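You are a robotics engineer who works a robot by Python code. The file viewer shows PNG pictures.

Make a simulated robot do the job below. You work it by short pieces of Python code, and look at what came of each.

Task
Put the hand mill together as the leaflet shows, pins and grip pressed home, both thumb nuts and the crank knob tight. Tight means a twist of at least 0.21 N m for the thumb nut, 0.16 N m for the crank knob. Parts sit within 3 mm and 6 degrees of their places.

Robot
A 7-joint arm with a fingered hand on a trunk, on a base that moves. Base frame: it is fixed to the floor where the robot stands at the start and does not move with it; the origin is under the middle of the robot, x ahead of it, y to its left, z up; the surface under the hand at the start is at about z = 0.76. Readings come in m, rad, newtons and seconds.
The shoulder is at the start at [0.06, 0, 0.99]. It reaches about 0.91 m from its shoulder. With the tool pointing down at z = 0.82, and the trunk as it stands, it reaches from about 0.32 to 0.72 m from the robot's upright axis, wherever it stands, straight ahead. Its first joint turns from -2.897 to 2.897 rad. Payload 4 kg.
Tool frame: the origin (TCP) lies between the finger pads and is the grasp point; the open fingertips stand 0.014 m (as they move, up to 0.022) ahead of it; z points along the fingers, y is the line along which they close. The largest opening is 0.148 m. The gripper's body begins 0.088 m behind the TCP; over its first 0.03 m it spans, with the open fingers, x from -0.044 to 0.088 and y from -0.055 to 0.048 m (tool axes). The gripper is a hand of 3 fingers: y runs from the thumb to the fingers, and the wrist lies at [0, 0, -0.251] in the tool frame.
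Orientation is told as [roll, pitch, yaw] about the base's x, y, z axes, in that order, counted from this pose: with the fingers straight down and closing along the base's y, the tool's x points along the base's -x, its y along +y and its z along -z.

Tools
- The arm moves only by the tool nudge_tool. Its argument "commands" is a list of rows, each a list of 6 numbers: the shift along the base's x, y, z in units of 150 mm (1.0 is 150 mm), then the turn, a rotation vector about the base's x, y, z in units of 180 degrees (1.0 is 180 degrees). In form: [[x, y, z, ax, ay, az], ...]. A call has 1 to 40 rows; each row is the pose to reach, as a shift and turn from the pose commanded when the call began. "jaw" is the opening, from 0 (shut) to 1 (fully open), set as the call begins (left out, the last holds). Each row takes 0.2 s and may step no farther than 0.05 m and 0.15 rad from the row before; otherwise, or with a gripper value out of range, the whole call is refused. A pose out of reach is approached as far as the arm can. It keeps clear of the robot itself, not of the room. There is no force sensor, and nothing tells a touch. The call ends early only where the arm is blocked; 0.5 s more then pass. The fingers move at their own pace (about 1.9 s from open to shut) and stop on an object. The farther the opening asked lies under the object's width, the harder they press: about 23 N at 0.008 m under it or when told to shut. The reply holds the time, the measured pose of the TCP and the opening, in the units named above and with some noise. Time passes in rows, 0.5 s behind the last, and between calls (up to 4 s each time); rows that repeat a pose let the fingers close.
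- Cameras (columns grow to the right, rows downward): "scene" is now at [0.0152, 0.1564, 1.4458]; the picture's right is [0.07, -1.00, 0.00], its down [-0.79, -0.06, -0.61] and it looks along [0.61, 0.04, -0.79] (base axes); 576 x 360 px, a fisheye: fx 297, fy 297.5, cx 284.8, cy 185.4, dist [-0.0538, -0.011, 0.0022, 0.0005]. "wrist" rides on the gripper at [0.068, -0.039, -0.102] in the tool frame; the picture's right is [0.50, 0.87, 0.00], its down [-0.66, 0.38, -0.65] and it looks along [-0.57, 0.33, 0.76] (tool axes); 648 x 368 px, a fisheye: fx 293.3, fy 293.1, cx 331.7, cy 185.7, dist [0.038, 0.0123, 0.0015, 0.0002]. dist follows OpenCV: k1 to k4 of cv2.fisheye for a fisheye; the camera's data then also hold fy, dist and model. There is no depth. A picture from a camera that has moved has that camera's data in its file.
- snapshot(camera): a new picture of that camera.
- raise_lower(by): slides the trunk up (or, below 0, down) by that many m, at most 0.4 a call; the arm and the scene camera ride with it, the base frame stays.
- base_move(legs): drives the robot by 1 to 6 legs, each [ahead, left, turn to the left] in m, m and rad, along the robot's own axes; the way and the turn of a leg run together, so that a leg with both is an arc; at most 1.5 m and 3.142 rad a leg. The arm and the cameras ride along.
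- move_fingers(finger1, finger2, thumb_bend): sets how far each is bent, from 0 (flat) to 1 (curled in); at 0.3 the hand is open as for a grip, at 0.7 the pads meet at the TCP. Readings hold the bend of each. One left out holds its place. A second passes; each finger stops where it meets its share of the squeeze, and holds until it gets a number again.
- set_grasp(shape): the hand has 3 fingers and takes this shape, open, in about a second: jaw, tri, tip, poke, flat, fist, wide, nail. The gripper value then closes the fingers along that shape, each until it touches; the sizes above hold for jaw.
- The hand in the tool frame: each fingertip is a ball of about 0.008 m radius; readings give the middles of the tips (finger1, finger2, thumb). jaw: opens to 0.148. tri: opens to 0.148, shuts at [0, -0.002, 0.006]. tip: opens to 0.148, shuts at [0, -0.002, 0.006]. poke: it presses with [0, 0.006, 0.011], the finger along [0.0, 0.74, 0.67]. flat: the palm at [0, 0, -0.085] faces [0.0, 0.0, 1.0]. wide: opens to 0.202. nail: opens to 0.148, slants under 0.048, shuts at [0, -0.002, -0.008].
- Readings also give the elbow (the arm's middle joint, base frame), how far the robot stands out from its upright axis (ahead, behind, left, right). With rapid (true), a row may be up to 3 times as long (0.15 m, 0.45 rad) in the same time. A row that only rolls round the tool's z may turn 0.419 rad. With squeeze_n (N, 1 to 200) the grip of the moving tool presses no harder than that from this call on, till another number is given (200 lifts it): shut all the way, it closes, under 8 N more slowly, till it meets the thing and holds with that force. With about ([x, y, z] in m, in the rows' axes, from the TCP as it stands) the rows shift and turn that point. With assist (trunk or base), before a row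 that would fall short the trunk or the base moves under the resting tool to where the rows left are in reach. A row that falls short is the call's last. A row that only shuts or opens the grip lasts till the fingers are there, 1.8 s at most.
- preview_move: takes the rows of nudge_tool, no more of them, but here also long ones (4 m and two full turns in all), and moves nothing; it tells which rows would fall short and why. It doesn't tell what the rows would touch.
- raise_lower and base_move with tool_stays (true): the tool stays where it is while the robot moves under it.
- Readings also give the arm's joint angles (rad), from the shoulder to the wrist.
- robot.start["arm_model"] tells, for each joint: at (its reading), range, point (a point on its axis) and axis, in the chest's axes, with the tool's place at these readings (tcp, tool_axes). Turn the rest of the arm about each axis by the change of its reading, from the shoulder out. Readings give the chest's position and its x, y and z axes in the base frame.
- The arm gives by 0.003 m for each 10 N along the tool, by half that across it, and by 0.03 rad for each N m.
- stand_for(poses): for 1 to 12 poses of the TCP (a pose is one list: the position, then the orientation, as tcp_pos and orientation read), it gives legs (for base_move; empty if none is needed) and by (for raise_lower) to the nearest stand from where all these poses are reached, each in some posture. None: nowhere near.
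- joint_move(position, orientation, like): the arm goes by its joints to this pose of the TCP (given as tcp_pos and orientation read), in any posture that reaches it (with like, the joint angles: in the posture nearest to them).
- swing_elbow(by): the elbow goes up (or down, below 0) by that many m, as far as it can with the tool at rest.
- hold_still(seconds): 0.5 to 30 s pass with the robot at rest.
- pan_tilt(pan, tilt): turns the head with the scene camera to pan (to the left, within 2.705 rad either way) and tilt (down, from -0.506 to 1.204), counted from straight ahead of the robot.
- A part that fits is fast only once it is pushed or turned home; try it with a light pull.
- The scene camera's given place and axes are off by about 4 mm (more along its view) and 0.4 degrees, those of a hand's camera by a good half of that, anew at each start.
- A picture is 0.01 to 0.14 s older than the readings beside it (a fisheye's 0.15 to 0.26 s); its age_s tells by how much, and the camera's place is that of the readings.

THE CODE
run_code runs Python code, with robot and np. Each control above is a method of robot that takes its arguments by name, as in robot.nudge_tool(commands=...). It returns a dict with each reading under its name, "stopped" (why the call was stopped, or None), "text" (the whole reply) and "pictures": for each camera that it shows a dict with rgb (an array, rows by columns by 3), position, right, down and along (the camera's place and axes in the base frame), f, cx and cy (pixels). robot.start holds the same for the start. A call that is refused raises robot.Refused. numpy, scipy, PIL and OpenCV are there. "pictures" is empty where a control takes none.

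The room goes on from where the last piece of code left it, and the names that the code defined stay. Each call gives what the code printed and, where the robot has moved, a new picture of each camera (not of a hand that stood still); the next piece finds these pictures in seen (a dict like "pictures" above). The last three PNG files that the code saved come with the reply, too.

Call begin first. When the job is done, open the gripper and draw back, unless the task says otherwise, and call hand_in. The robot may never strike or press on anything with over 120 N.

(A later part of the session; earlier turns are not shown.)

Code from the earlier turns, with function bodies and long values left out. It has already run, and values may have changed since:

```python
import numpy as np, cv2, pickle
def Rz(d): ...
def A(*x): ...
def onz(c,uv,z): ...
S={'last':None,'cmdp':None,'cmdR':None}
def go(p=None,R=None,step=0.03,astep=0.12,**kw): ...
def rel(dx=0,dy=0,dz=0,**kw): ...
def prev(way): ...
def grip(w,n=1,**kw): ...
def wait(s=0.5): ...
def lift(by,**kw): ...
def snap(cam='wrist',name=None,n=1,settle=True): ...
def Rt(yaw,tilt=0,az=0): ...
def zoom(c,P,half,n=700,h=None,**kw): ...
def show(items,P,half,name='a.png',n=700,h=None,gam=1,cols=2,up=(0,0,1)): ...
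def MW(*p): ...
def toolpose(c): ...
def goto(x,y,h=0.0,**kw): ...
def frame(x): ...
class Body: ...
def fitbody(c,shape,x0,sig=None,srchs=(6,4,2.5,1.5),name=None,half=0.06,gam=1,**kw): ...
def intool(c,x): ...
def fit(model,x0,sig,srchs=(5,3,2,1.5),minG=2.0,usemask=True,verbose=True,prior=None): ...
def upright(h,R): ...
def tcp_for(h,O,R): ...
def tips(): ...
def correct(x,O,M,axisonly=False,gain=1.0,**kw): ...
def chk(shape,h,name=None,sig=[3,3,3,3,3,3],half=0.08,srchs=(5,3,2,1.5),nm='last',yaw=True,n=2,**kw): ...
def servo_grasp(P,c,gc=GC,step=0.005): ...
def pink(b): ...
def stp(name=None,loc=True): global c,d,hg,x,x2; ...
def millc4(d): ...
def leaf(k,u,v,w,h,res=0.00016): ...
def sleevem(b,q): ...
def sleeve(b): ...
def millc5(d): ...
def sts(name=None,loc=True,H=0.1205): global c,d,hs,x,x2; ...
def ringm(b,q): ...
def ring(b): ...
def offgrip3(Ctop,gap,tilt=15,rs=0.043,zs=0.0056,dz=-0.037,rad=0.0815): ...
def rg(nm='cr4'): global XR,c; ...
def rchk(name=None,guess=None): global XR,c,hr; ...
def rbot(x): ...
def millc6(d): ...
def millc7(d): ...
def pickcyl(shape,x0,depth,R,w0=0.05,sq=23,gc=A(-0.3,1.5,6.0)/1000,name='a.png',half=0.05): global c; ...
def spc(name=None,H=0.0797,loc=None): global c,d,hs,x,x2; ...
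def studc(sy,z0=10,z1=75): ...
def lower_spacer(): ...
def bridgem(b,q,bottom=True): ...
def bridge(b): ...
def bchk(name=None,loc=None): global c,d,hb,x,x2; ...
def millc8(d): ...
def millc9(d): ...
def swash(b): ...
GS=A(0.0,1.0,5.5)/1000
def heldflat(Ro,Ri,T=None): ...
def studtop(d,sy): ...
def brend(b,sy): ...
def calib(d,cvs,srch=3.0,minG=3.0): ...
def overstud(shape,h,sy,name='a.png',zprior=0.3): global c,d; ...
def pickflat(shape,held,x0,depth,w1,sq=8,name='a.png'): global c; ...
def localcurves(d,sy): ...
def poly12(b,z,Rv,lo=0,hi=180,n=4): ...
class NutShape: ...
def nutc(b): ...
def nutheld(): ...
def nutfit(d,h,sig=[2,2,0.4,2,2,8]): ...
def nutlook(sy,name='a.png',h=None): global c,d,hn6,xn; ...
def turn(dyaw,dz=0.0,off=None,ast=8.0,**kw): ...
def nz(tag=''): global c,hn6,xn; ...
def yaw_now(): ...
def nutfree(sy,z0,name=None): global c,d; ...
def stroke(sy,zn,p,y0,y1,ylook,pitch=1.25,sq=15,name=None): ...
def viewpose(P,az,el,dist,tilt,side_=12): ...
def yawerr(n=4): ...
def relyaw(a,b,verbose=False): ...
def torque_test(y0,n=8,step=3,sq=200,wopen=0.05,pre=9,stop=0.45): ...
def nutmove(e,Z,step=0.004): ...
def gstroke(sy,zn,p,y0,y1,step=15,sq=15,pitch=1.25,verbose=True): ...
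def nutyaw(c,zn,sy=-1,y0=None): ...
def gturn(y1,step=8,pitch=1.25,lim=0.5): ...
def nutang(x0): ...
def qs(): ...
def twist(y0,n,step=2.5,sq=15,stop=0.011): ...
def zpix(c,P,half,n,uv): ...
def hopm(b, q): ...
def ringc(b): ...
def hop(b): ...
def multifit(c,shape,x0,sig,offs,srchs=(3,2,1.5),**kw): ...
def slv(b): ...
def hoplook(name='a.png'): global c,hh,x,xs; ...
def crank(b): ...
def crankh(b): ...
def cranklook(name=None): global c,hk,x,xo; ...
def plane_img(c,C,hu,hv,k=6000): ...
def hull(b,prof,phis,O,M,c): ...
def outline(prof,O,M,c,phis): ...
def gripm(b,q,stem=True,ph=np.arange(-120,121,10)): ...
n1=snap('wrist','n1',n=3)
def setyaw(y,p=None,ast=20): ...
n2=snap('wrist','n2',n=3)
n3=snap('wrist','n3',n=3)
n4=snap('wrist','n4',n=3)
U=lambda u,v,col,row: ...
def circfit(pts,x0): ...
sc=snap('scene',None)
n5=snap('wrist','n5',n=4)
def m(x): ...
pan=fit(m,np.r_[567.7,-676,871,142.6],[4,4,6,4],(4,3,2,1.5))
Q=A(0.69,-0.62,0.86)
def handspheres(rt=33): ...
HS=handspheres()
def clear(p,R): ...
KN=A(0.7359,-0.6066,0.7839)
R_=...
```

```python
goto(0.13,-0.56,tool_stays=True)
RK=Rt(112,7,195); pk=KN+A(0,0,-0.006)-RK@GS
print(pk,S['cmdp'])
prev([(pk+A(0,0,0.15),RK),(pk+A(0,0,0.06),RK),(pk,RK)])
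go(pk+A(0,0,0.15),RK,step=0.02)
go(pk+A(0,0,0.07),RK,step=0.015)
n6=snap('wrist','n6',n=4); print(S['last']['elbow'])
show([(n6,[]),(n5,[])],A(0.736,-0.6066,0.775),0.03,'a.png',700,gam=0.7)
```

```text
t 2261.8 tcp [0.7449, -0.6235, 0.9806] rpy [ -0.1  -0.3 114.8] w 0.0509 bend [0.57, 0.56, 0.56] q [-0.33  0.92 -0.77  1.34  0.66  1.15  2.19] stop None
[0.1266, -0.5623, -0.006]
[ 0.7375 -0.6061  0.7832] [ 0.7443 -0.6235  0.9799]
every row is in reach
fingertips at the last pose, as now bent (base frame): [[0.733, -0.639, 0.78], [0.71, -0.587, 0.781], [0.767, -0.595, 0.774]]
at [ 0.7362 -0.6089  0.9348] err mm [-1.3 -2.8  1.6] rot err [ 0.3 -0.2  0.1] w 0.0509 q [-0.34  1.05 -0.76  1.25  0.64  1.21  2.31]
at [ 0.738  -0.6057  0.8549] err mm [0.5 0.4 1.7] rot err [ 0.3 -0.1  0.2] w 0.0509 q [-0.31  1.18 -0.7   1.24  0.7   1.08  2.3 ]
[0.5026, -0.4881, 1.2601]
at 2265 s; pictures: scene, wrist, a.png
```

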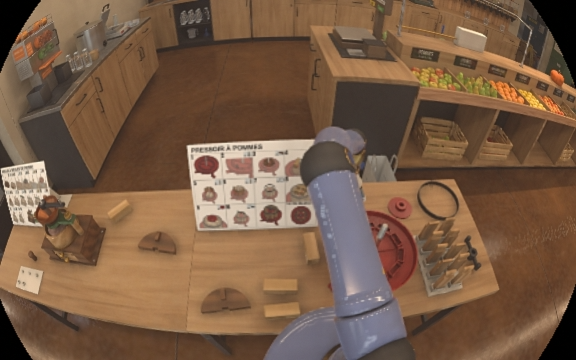

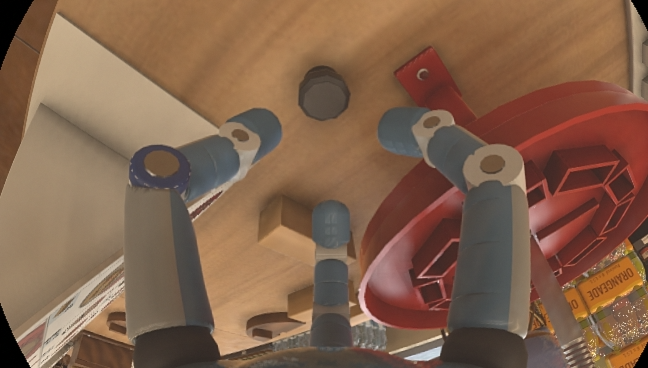

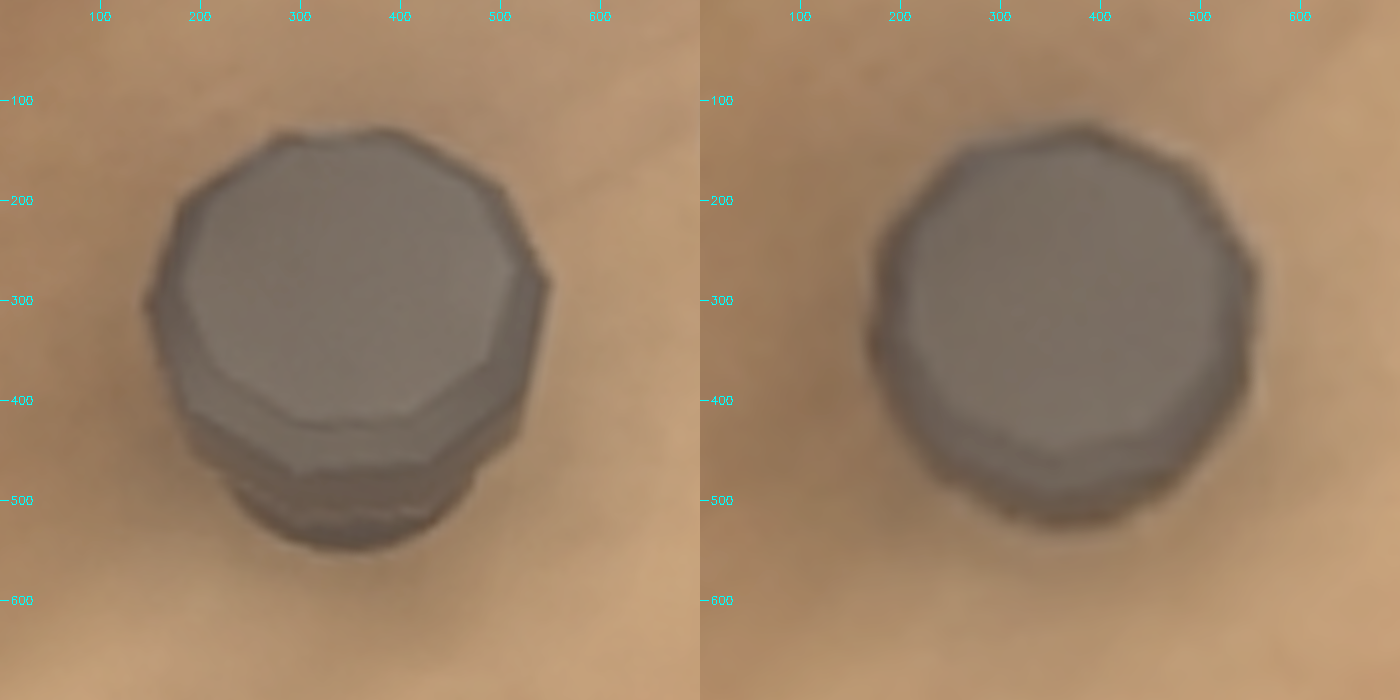

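```python
from scipy.spatial import ConvexHull
def outl(L,b,phis,zc):
    c=b.c; C=c['position']; P=b.O+(L/1000)@b.M.T; d=b.O+b.M[:,2]*zc/1000-C; D=np.linalg.norm(d); d/=D; up=b.M[:,2]-d*(d@b.M[:,2]); up/=np.linalg.norm(up); rt=np.cross(d,up)
    V=P-C; w=V@d; q=np.c_[(V@rt)/w,(V@up)/w]
    E=ConvexHull(q).equations; ph=np.radians(phis); dirs=np.c_[np.sin(ph),np.cos(ph)]
    den=dirs@E[:,:2].T; t=np.where(den>1e-9,-E[:,2][None,:]/np.maximum(den,1e-9),1e9).min(1)
    return C+D*(d+(t*dirs[:,0])[:,None]*rt+(t*dirs[:,1])[:,None]*up)
def poly(z,r,n=10): a=np.radians(np.arange(n)*360/n); return np.c_[r*np.cos(a),r*np.sin(a),np.full(n,z)]
def polyarc(b,z,r,a0,a1,m,n=10):
    a=np.linspace(a0,a1,m); s=360/n; rr=r*np.cos(np.radians(s/2))/np.cos(np.radians((a%s)-s/2))
    return b.O+(np.c_[rr*np.cos(np.radians(a)),rr*np.sin(np.radians(a)),np.full(m,z)]/1000)@b.M.T
def knobm(b,q,ph=(np.arange(-130,131,8),),inner=True,collar=50):
    R1,R2,z1,z2,Rc,H=q
    L=np.vstack([poly(0,R1),poly(-z1,R2),poly(-z2,R2)])
    cv=[outl(L,b,p_,-z2/2) for p_ in ph]
    if inner: cv+=[polyarc(b,0,R1,b.az-80,b.az+80,18),polyarc(b,-z1,R2,b.az-50,b.az+50,12)]
    if collar: cv+=[b.near(-H,Rc,collar,10)]
    return cv
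def m(x):
    O=x[:3]/1000; M=Rz(x[3]); q=np.r_[x[4:9],x[2]-759.5]
    return [(n6,knobm(Body(n6,O,M),q))]+[(cc,knobm(Body(cc,O,M),q,(np.arange(-170,171,10),),False,0)) for cc in (n3,n4,n5)]
Z6=zoom(n6,A(0.736,-0.6066,0.775),0.03,700); v=onz(Z6,(551,283),0.780)-A(0.736,-0.6066,0.780); yw=np.degrees(np.arctan2(v[1],v[0]))%36; print(yw,np.linalg.norm(v))
xkn=fit(m,np.r_[735.9,-606.6,784,yw,13.8,16.5,3.5,13,11.5],[2,2,2,5,1,1,1,2,1],(3,2,1.5),minG=1.0); print(np.round(xkn,2))
show(m(xkn),A(0.736,-0.6066,0.775),0.03,'a.png',700,gam=0.7)
```

```text
35.66045541074131 0.01740954530156112
fit n 177 of 178 med 0.22 in0.5 0.79 sd [0.09 0.06 0.46 0.7  0.15 0.05]
[ 736.03 -606.89  788.65   26.18   13.33   16.55    2.91   12.83   12.31]
at 2265 s; pictures: a.png
```

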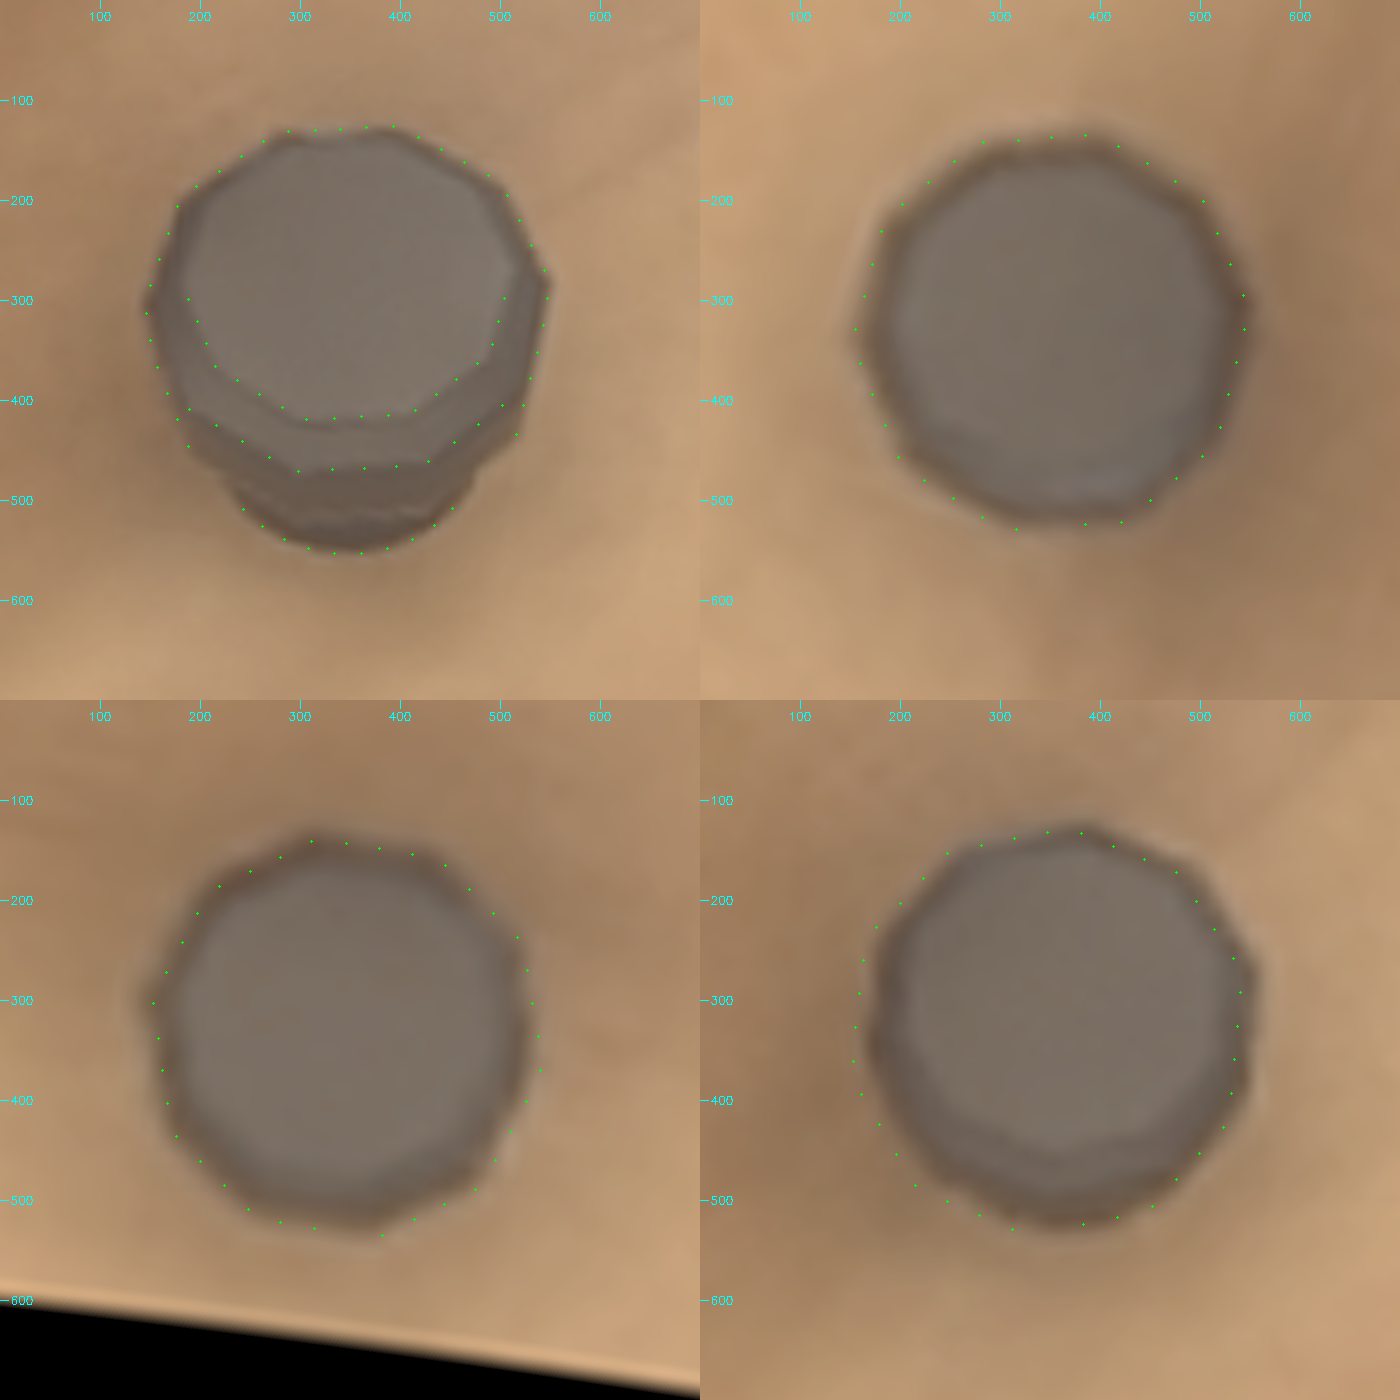

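```python
KQ=np.r_[xkn[4:9],xkn[2]-759.5]; XKN=np.r_[xkn[:3],0,0,xkn[3]]
def knob(b): return knobm(b,KQ)
KN=XKN[:3]/1000; pk=KN+A(0,0,-0.0085)-RK@GS
print(clear(pk,RK))
go(pk+A(0,0,0.028),RK,step=0.01)
c=snap('wrist','n7',n=4); n7=c
x=fitbody(c,knob,XKN,[2,2,0.5,.1,.1,4],(3,2,1.5),name='a.png',half=0.03,gam=0.7)
print(clear(np.array(S['last']['tcp_pos']),RK))
```

```text
(np.float64(12.4), np.float64(28.3))
at [ 0.7379 -0.607   0.815 ] err mm [ 0.3 -0.7  1.5] rot err [ 0.2 -0.1  0.1] w 0.0509 q [-0.29  1.25 -0.66  1.21  0.72  1.03  2.3 ]
fit n 73 of 73 med 0.19 in0.5 0.95 sd [0.14 0.1  0.24 0.1  0.09 0.74]
body [ 735.79 -607.93  788.02    0.01    0.02   25.78]
(np.float64(12.4), np.float64(30.2))
at 2267 s; pictures: scene, wrist, a.png
```

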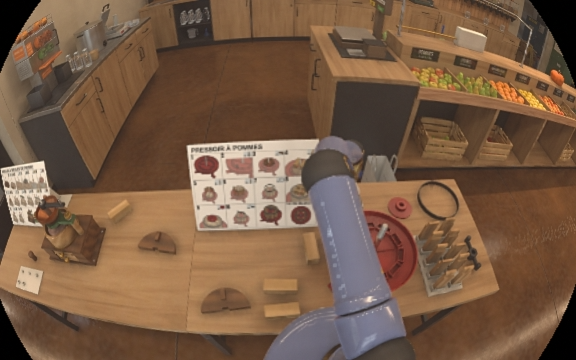

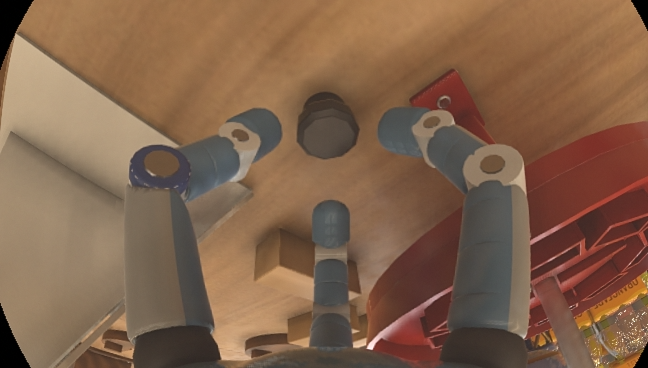

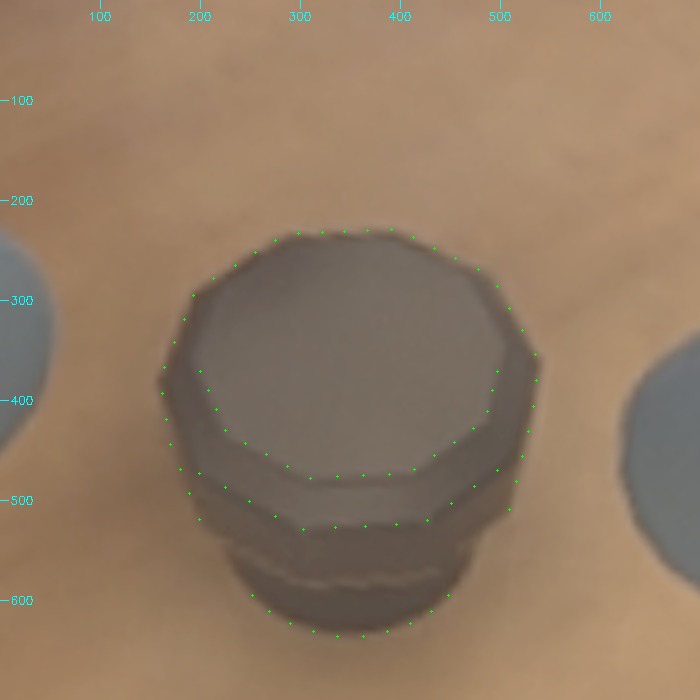

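```python
servo_grasp(x[:3]/1000+A(0,0,-0.0085),c,GS,step=0.006)
c=snap('wrist','n8',n=4); n8=c
x=fitbody(c,knob,x,[2,2,0.5,.1,.1,4],(3,2,1.5))
p,R_=toolpose(c); e=x[:3]/1000+A(0,0,-0.0085)-(p+R_@GS); print(e*1000)
if np.linalg.norm(e)>0.001: servo_grasp(x[:3]/1000+A(0,0,-0.0085),c,GS); c=snap('wrist','n8',n=4); x=fitbody(c,knob,x,[2,2,0.5,.1,.1,4],(3,2,1.5))
hb=intool(c,x); print(hb[0]*1000)
show([(c,knob(Body(c,*frame(x))))],x[:3]/1000,0.04,'b.png',700,gam=0.7)
grip(0.039); grip(0.0,n=3,squeeze_n=12); wait(1); tips()
rel(0,0,0.012,step=0.003)
def knobh(b): return knobm(b,KQ,(np.arange(-95,-30,8),np.arange(35,100,8)),True,30)
c,x,hb=chk(knobh,hb,name='a.png',sig=[2,2,1,4,4,4],half=0.03,srchs=(4,2.5,1.5),n=3,gam=0.7); tips()
```

```text
shift [ -0.34   0.06 -29.3 ]
at [ 0.737  -0.607   0.7857] err mm [-0.3 -0.7  1.5] rot err [0.2 0.  0.1] w 0.0509 q [-0.27  1.31 -0.64  1.18  0.73  1.    2.3 ]
fit n 73 of 73 med 0.20 in0.5 0.89 sd [0.14 0.1  0.18 0.09 0.09 0.73]
body [ 735.06 -606.88  788.16    0.06    0.07   26.14]
[-0.3145  0.2175 -0.0546]
[-0.4611  2.1942 -2.8566]
at [ 0.7369 -0.6071  0.7861] err mm [-0.4 -0.8  1.9] rot err [ 0.3 -0.2  0.1] w 0.0382 q [-0.27  1.31 -0.64  1.18  0.73  1.    2.3 ]
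at [ 0.7369 -0.607   0.786 ] err mm [-0.4 -0.7  1.8] rot err [ 0.3 -0.2  0.1] w 0.0301 q [-0.27  1.31 -0.64  1.18  0.73  1.    2.3 ]
bend [0.63, 0.62, 0.62] r [22.1 23.  20.9] z [5.  5.2 4.9] w 0.0301
at [ 0.7378 -0.6069  0.7974] err mm [ 0.5 -0.6  1.2] rot err [ 0.3 -0.2  0.1] w 0.0301 q [-0.28  1.28 -0.65  1.2   0.72  1.01  2.3 ]
fit n 49 of 58 med 0.16 in0.5 0.94 sd [0.18 0.13 0.26 0.35 0.27 1.01]
body [ 735.69 -606.26  801.07    0.02    1.79   27.82]
in tool [-0.95  2.02 -3.19] drot [-1.64 -0.44 -1.71]
bend [0.63, 0.62, 0.62] r [22.1 23.  20.9] z [5.  5.2 4.9] w 0.0301
at 2274 s; pictures: scene, wrist, b.png, a.png
```

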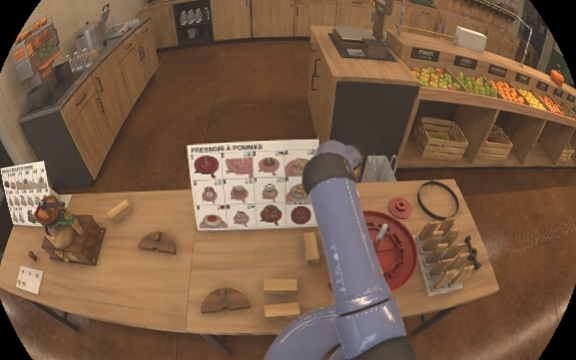

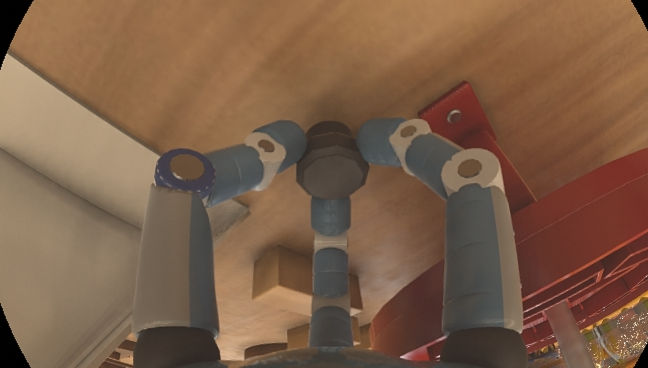

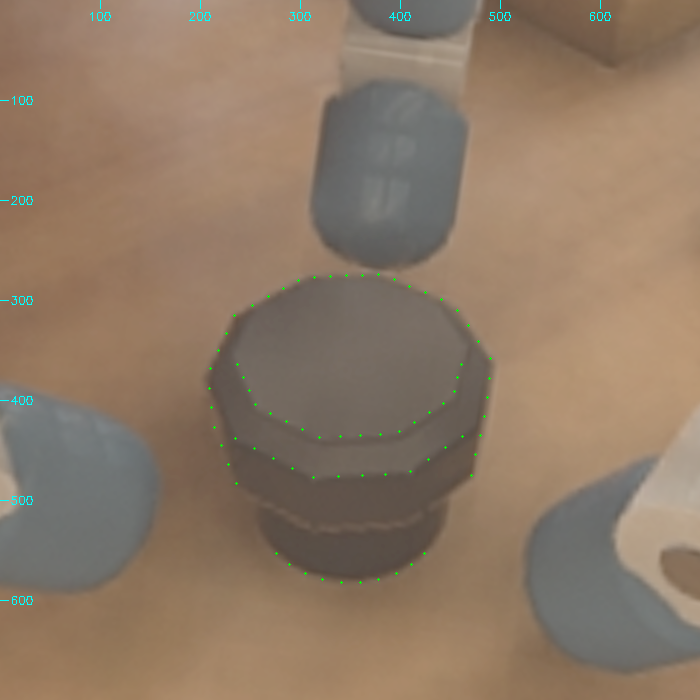

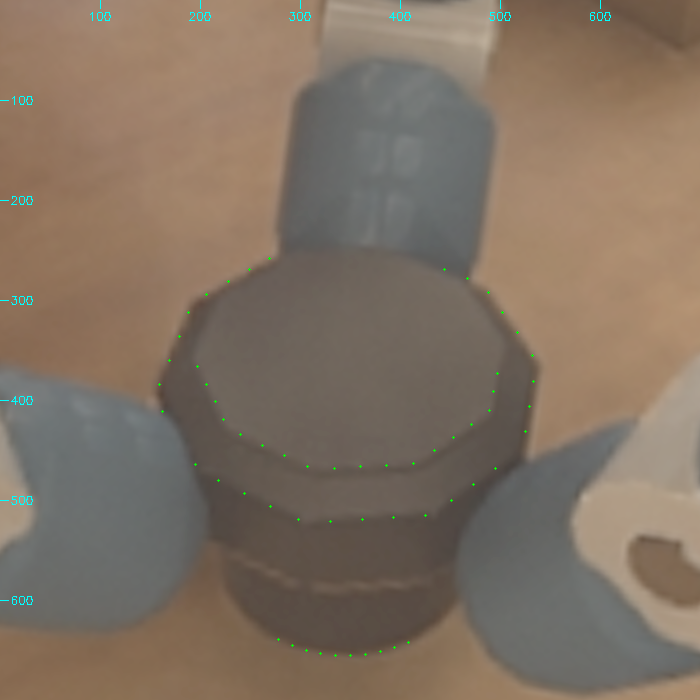

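```python
go(pk+A(0,0,0.15),RK,step=0.015)
go(A(0.735,-0.615,1.12),Rt(115),step=0.02)
c,x,hb=chk(knobh,hb,sig=[2,2,1,3,3,3],srchs=(3,2,1.5),n=3)
setyaw(200,A(0.62,-0.58,1.14))
goto(-0.05,-0.55)
setyaw(300,A(0.40,-0.55,1.14))
goto(-0.06,0.15)
c,x,hb=chk(knobh,hb,name='a.png',half=0.03,sig=[2,2,1,3,3,3],srchs=(3,2,1.5),n=3,gam=0.7); tips()
```

```text
at [ 0.7377 -0.6077  0.9372] err mm [ 0.1 -1.4  1.7] rot err [0.4 0.1 0.2] w 0.0301 q [-0.34  1.05 -0.77  1.24  0.65  1.23  2.31]
at [ 0.7365 -0.6164  1.1222] err mm [ 1.5 -1.4  2.2] rot err [-0.   0.4 -0. ] w 0.0301 q [-0.35  0.75 -0.85  1.17  0.54  1.44  2.29]
fit n 48 of 58 med 0.18 in0.5 0.83 sd [0.17 0.13 0.28 0.32 0.3  0.94]
body [ 734.1  -615.69 1123.82    2.11   -4.14   31.39]
in tool [-0.8   1.91 -3.33] drot [-0.12 -0.31 -0.74]
t 2284.1 tcp [0.4427, -0.5724, 1.1383] rpy [   0.1   -0.2 -159.9] w 0.0305 bend [0.63, 0.63, 0.62] q [-0.48  0.29 -0.65  1.7   0.18  1.22  1.01] stop None
[-0.0481, -0.5499, -0.003]
t 2292.8 tcp [0.3839, 0.1629, 1.1417] rpy [  0.2   0.  -59.9] w 0.03 bend [0.62, 0.63, 0.62] q [-0.36  0.12 -0.39  1.86  0.05  1.16 -0.57] stop None
[-0.0635, 0.1629, 0.007]
fit n 47 of 58 med 0.12 in0.5 0.98 sd [0.16 0.11 0.26 0.34 0.24 0.9 ]
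body [ 385.46  163.47 1144.76   -3.46    3.67 -144.04]
in tool [-0.37  2.12 -3.24] drot [ 0.14 -1.09  0.55]
bend [0.62, 0.63, 0.62] r [21.9 22.2 20.9] z [5.  5.3 4.9] w 0.0299
at 2294 s; pictures: scene, wrist, a.png
```

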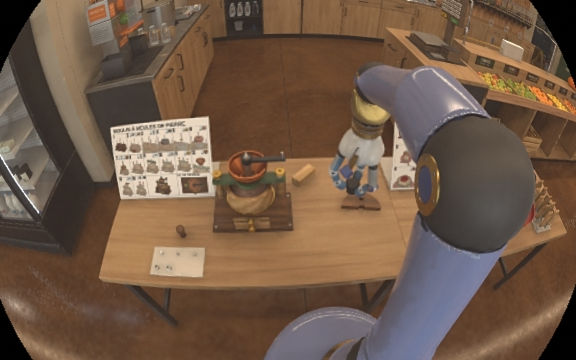

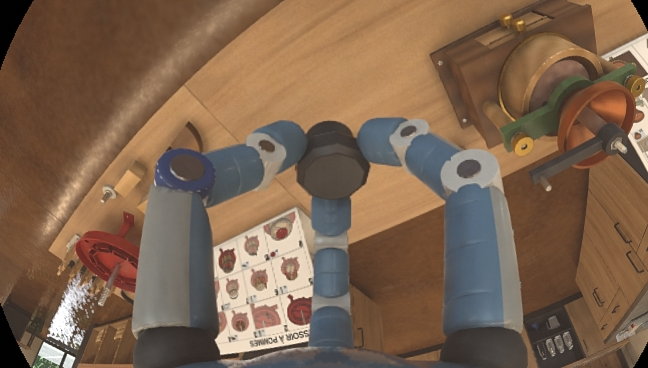

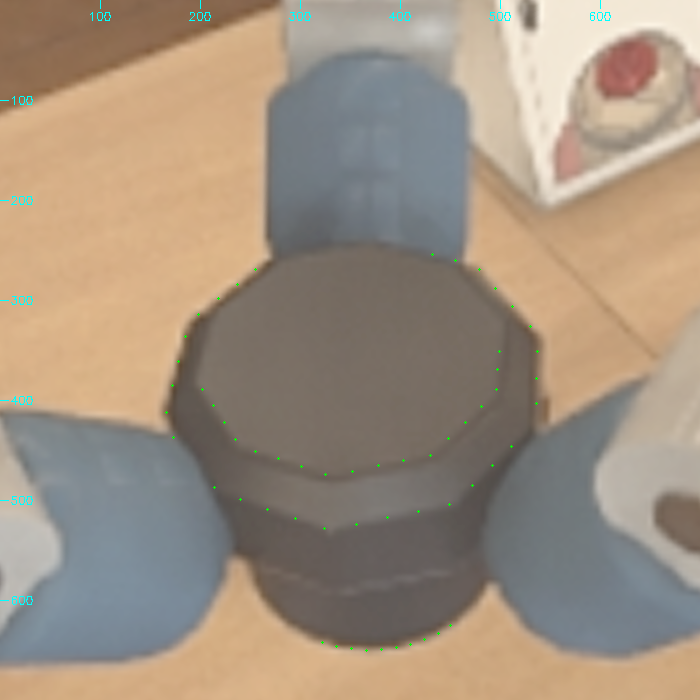

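```python
lift(-0.11)
Rn=upright(hb,Rt(300))
pt=tcp_for(hb,A(0.42,0.16,0.7885+0.03),Rn); go(pt+A(0,0,0.06),Rn,step=0.025); go(pt,Rn,step=0.015)
c,x,hb=chk(knobh,hb,sig=[2,2,0.5,2,2,2],srchs=(3,2,1.5),n=3)
correct(x,A(0.42,0.16,0.7925),np.eye(3),axisonly=True,step=0.008)
c,x,hb=chk(knobh,hb,sig=[2,2,0.5,2,2,2],srchs=(3,2,1.5),n=3)
rel(0,0,(787.3-x[2])/1000,step=0.002)
c,x,hb=chk(knobh,hb,name='a.png',half=0.03,sig=[2,2,0.5,2,2,2],srchs=(3,2,1.5),n=3,gam=0.7)
```

```text
t 2295.7 tcp [0.3843, 0.162, 1.032] rpy [  0.2   0.  -59.9] w 0.03 bend [0.63, 0.63, 0.62] q [-0.37  0.12 -0.41  1.86  0.05  1.16 -0.58] stop None
at [0.4173 0.1601 0.8749] err mm [-0.9  0.6 -0.2] rot err [-0. -0.  0.] w 0.03 q [-0.22  0.41 -0.32  2.02  0.3   0.68 -0.82]
at [0.4191 0.1585 0.8162] err mm [ 0.9 -1.   1.1] rot err [-0. -0.  0.] w 0.03 q [-0.16  0.54 -0.25  2.05  0.38  0.53 -0.89]
fit n 48 of 58 med 0.14 in0.5 0.98 sd [0.17 0.1  0.23 0.35 0.25 0.86]
body [ 419.94  159.62  819.01    0.7    -0.59 -143.94]
in tool [-0.56  1.79 -3.31] drot [-0.87  0.38 -0.18]
at [0.4202 0.1611 0.7875] err mm [ 2.   1.3 -1.1] rot err [0.2 0.  0. ] w 0.03 q [-0.14  0.61 -0.22  2.04  0.39  0.48 -0.9 ]
fit n 49 of 58 med 0.13 in0.5 0.98 sd [0.16 0.09 0.23 0.35 0.27 0.87]
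body [ 420.97  161.44  791.65    0.4    -0.02 -144.  ]
in tool [-0.7   1.93 -3.28] drot [-0.13  0.11  0.1 ]
at [0.4188 0.1594 0.7853] err mm [ 0.6 -0.4  1. ] rot err [0.2 0.  0. ] w 0.03 q [-0.14  0.62 -0.22  2.04  0.4   0.47 -0.91]
fit n 46 of 58 med 0.11 in0.5 1.00 sd [0.16 0.1  0.23 0.35 0.26 0.85]
body [ 420.88  159.93  788.76    0.48    0.14 -143.87]
in tool [-0.67  1.93 -3.31] drot [ 0.12  0.17 -0.13]
at 2303 s; pictures: scene, wrist, a.png
```

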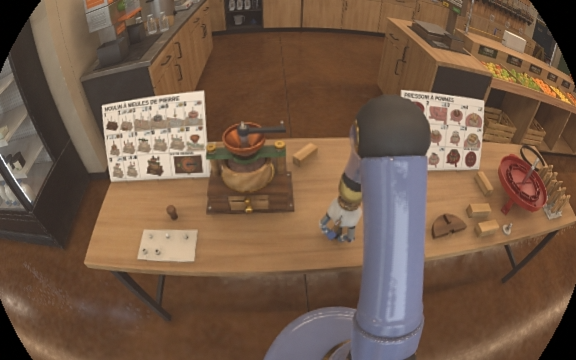

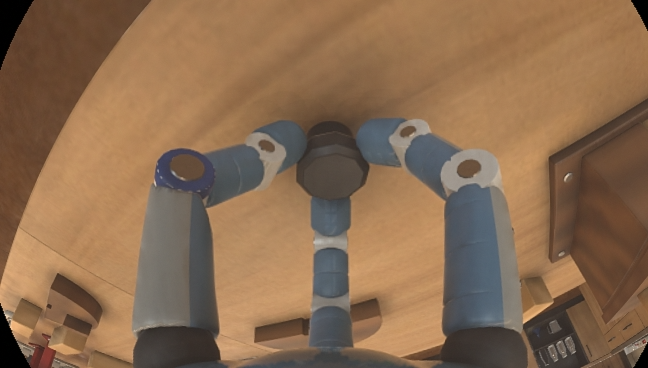

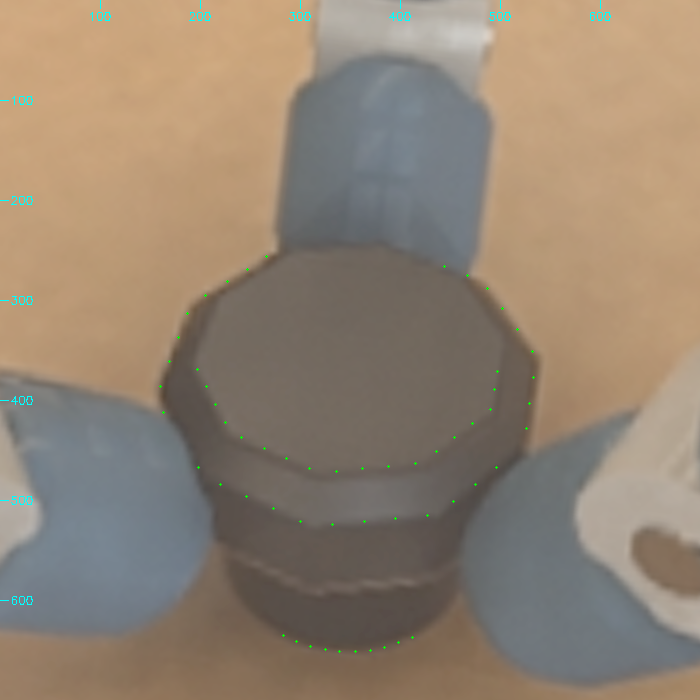

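```python
rel(0,0,-0.001,step=0.001)
grip(0.039); grip(0.056); wait(0.5)
c=snap('wrist','a',n=3); x=fitbody(c,knob,x,[2,2,1,.2,.2,4],(3,2,1.5))
P0=x[:3]/1000+A(0,0,-0.002)
go(P0,Rt(300),step=0.005)
KV=[]
for yw in (393.4,303.4,213.4,123.4):
    setyaw(yw,P0); KV.append(snap('wrist',None,n=4))
def m(x):
    O=x[:3]/1000; M=Rz(x[3]); q=x[4:10]
    return [(cc,knobm(Body(cc,O,M),q)) for cc in KV]
xkn=fit(m,np.r_[x[:3],x[5],KQ],[2,2,2,5,1,1,1,2,1,2],(3,2,1.5),minG=1.0); print(np.round(xkn,2))
show(m(xkn),xkn[:3]/1000+A(0,0,-0.012),0.028,'a.png',700,gam=0.7)
```

```text
at [0.4188 0.1597 0.7843] err mm [ 0.6 -0.1  1. ] rot err [ 0.1 -0.1  0. ] w 0.0291 q [-0.14  0.62 -0.22  2.04  0.4   0.47 -0.9 ]
at [0.4188 0.1598 0.784 ] err mm [0.6 0.  0.7] rot err [0.2 0.  0. ] w 0.0389 q [-0.14  0.62 -0.22  2.04  0.4   0.47 -0.91]
at [0.4188 0.1598 0.784 ] err mm [0.6 0.  0.7] rot err [0.2 0.  0. ] w 0.0559 q [-0.14  0.62 -0.22  2.04  0.4   0.47 -0.91]
fit n 73 of 73 med 0.16 in0.5 0.95 sd [0.15 0.07 0.2  0.16 0.15 0.72]
body [ 419.91  161.01  788.43    0.28    0.01 -144.16]
at [0.4203 0.1621 0.7881] err mm [0.4 1.1 1.7] rot err [-0.1 -0.4 -0. ] w 0.056 q [-0.23  0.65 -0.29  1.98  0.34  0.55 -0.81]
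fit n 284 of 292 med 0.33 in0.5 0.63 sd [0.03 0.03 0.23 0.45 0.11 0.03]
[ 420.55  160.92  786.8  -144.69   13.22   16.5     2.45   12.09   12.71   27.63]
at 2321 s; pictures: scene, wrist, a.png
```

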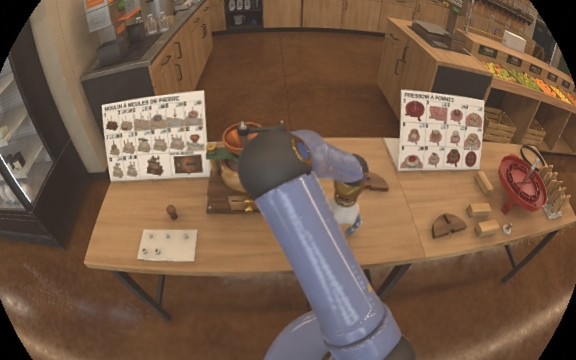

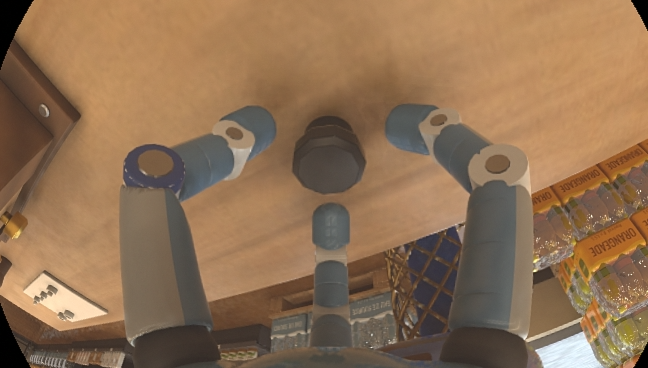

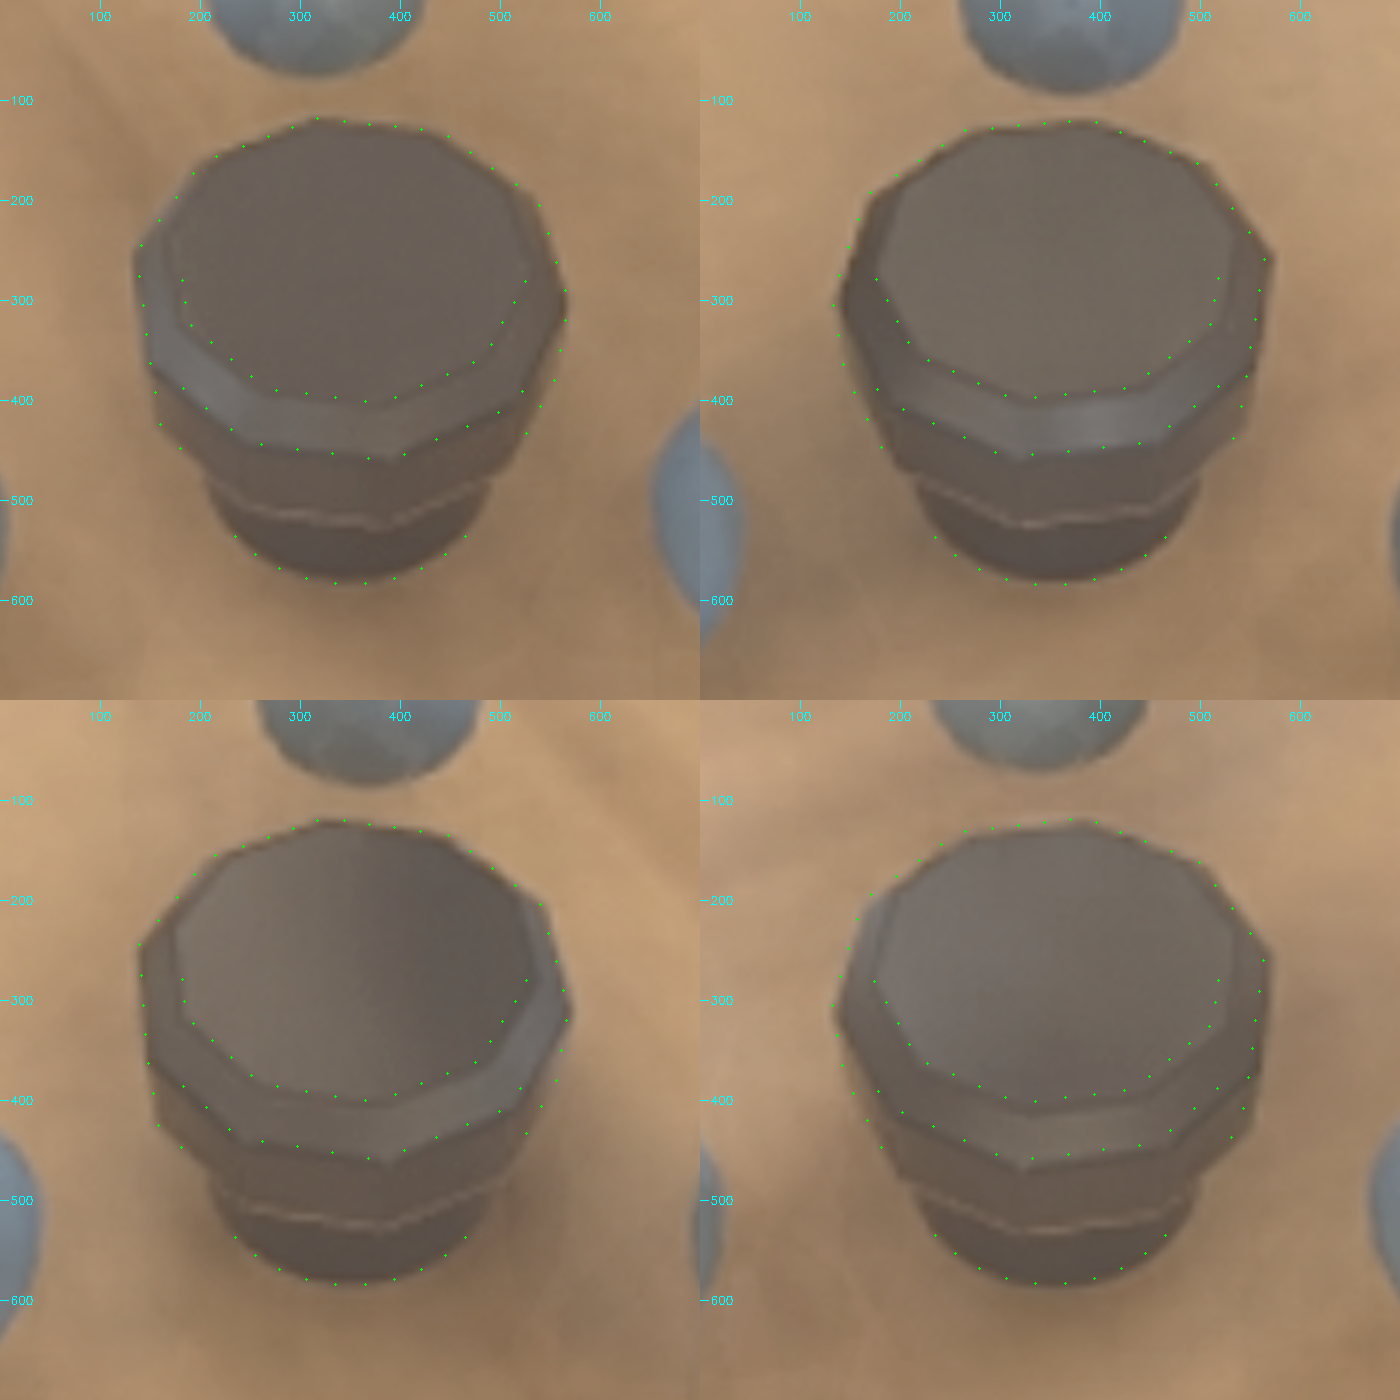

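```python
KQ=xkn[4:10].copy(); XKN=np.r_[xkn[:3],0,0,xkn[3]]
setyaw(363.4,P0)
x=XKN.copy()
for it in range(3):
    c=snap('wrist','pf',n=4); x=fitbody(c,knob,np.r_[x[:2],XKN[2:]],[3,3,0.15,.1,.1,3],(3,2,1.5))
    p,R_=toolpose(c); e=x[:3]/1000+A(0,0,-0.007)-(p+R_@GS)
    if np.linalg.norm(e)<0.0007 or it==2: break
    servo_grasp(x[:3]/1000+A(0,0,-0.007),c,GS,step=0.008)
hb=intool(c,x); print('before',hb[0]*1000)
grip(0.039); grip(0.0,n=3,squeeze_n=15); wait(1); tips()
c,x,hb=chk(knobh,hb,sig=[2,2,0.15,1,1,3],srchs=(3,2,1.5),n=3)
rel(0,0,0.012,step=0.003); rel(0,0,0.02,step=0.008)
c,x,hb=chk(knobh,hb,name='a.png',half=0.03,sig=[2,2,0.15,2,2,2],srchs=(3,2,1.5),n=4,gam=0.7); tips()
```

```text
fit n 70 of 73 med 0.16 in0.5 0.86 sd [0.09 0.07 0.12 0.09 0.09 0.78]
body [ 421.63  161.37  787.02    0.02   -0.01 -143.97]
shift [ 0.94 -1.06 -0.66]
at [0.4205 0.1616 0.7854] err mm [-0.4  1.6 -0.4] rot err [-0.   0.1 -0. ] w 0.056 q [-0.01  0.63 -0.03  1.97  0.03  0.54 -1.66]
fit n 67 of 73 med 0.15 in0.5 0.88 sd [0.09 0.07 0.12 0.09 0.09 0.78]
body [ 420.8   162.17  786.92    0.01   -0.02 -144.15]
before [ 0.2065  0.778  -1.2803]
at [0.4205 0.1616 0.7854] err mm [-0.4  1.6 -0.4] rot err [-0.   0.1 -0. ] w 0.0395 q [-0.01  0.63 -0.03  1.97  0.03  0.54 -1.66]
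at [0.4205 0.1617 0.7854] err mm [-0.4  1.7 -0.4] rot err [-0.   0.1 -0. ] w 0.0303 q [-0.01  0.63 -0.03  1.97  0.03  0.54 -1.66]
bend [0.63, 0.63, 0.62] r [22.2 21.6 22. ] z [5.1 4.6 4.7] w 0.0303
fit n 48 of 58 med 0.18 in0.5 0.77 sd [0.11 0.09 0.14 0.4  0.33 1.11]
body [ 421.86  161.86  787.      0.35   -0.42 -143.48]
in tool [-0.84  0.41 -1.41] drot [-0.31 -0.42 -0.67]
at [0.4209 0.1604 0.7983] err mm [0.  0.4 0.5] rot err [-0.1 -0.1 -0. ] w 0.0303 q [-0.01  0.6  -0.03  1.98  0.03  0.56 -1.66]
at [0.42   0.1605 0.8182] err mm [-0.9  0.5  0.4] rot err [ 0.  -0.1 -0. ] w 0.0303 q [-0.01  0.56 -0.03  1.98  0.02  0.61 -1.65]
fit n 41 of 58 med 0.21 in0.5 0.83 sd [0.13 0.09 0.14 0.42 0.41 1.08]
body [ 421.81  160.89  818.72    0.8    -0.2  -143.75]
in tool [-0.99  0.19 -1.53] drot [-0.43  0.18  0.29]
bend [0.63, 0.63, 0.62] r [20.5 21.6 22. ] z [5.  4.6 4.7] w 0.0303
at 2336 s; pictures: scene, wrist, a.png
```

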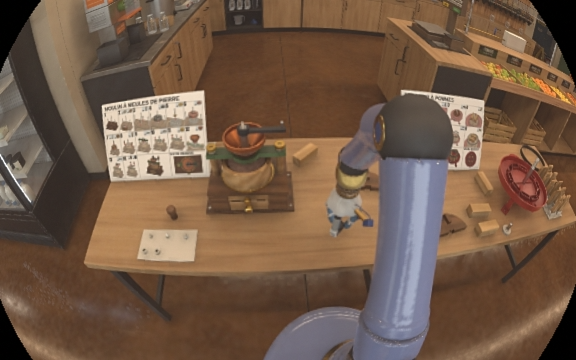

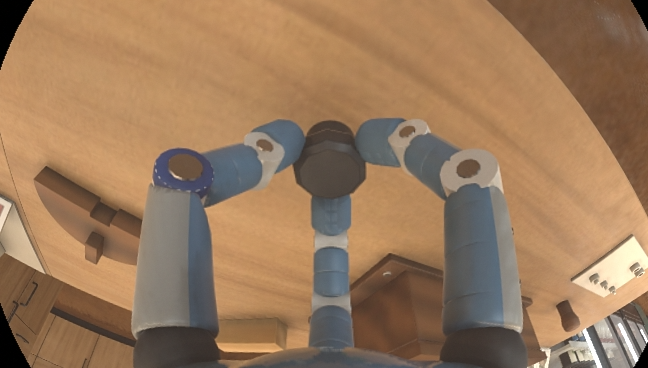

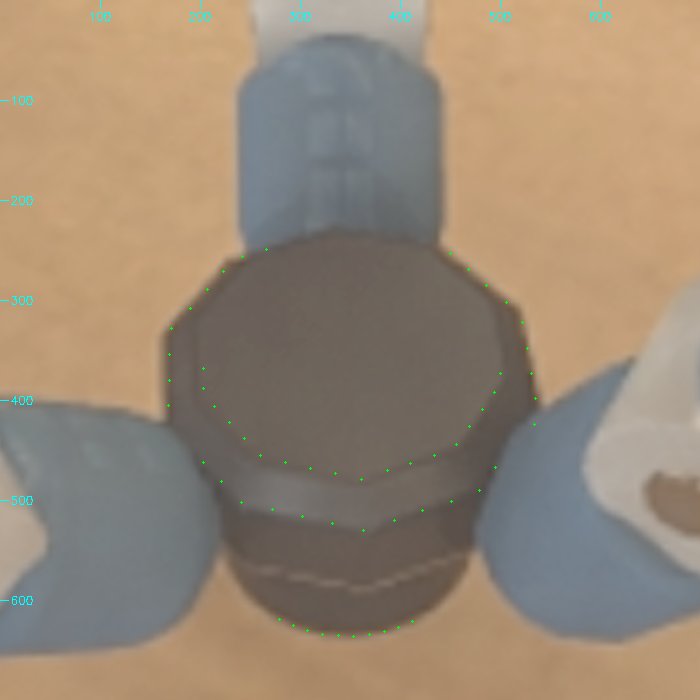

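```python
HB0=(A(-0.92,0.3,-1.45)/1000,hb[1])
go(A(0.42,0.16,1.05),step=0.025)
lift(0.06)
goto(0.016,0.427)
print(S['cmdp'],S['last']['chest position'])
Pv=MW(-0.5,-0.5,191+27.5+34)
go(A(S['cmdp'][0],S['cmdp'][1],1.125)); go(A(Pv[0],Pv[1],1.125),Rt(363.4)); go(Pv,step=0.01)
SV=[]
for yw in (183.4,273.4,363.4,403.4):
    setyaw(yw,Pv); SV.append(snap('wrist',None,n=4))
show([(cc,[]) for cc in SV],MW(0,0,180),0.025,'a.png',700)
```

```text
at [0.421  0.1607 1.0518] err mm [1.  0.7 1.8] rot err [-0.1 -0.1 -0. ] w 0.0303 q [-0.03  0.21 -0.04  1.68  0.01  1.25 -1.64]
t 2339.7 tcp [0.42, 0.1602, 1.1097] rpy [0.  0.1 3.4] w 0.0303 bend [0.63, 0.63, 0.62] q [-0.05  0.21 -0.07  1.68  0.01  1.26 -1.65] stop None
t 2341.8 tcp [0.5036, 0.4175, 1.1106] rpy [-0.1  0.1  2.8] w 0.0303 bend [0.63, 0.63, 0.62] q [-0.05  0.21 -0.07  1.68  0.01  1.26 -1.65] stop None
[0.0171, 0.4201, -0.005]
[0.5021 0.4162 1.1103] [0.0178, 0.4218, 1.1029]
at [0.5014 0.4155 1.1246] err mm [-0.7 -0.7 -0.4] rot err [-0.1 -0.2 -0. ] w 0.0303 q [-0.05  0.2  -0.07  1.64  0.01  1.3  -1.64]
at [0.582  0.4255 1.1263] err mm [-1.3 -0.6  1.3] rot err [-0.1  0.2 -0.2] w 0.0303 q [-0.05  0.45 -0.05  1.28  0.02  1.42 -1.64]
at [0.5828 0.4258 1.1064] err mm [-0.5 -0.3 -0.4] rot err [-0.1  0.1 -0.2] w 0.0303 q [-0.05  0.45 -0.05  1.33  0.02  1.36 -1.64]
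at 2359 s; pictures: scene, wrist, a.png
```

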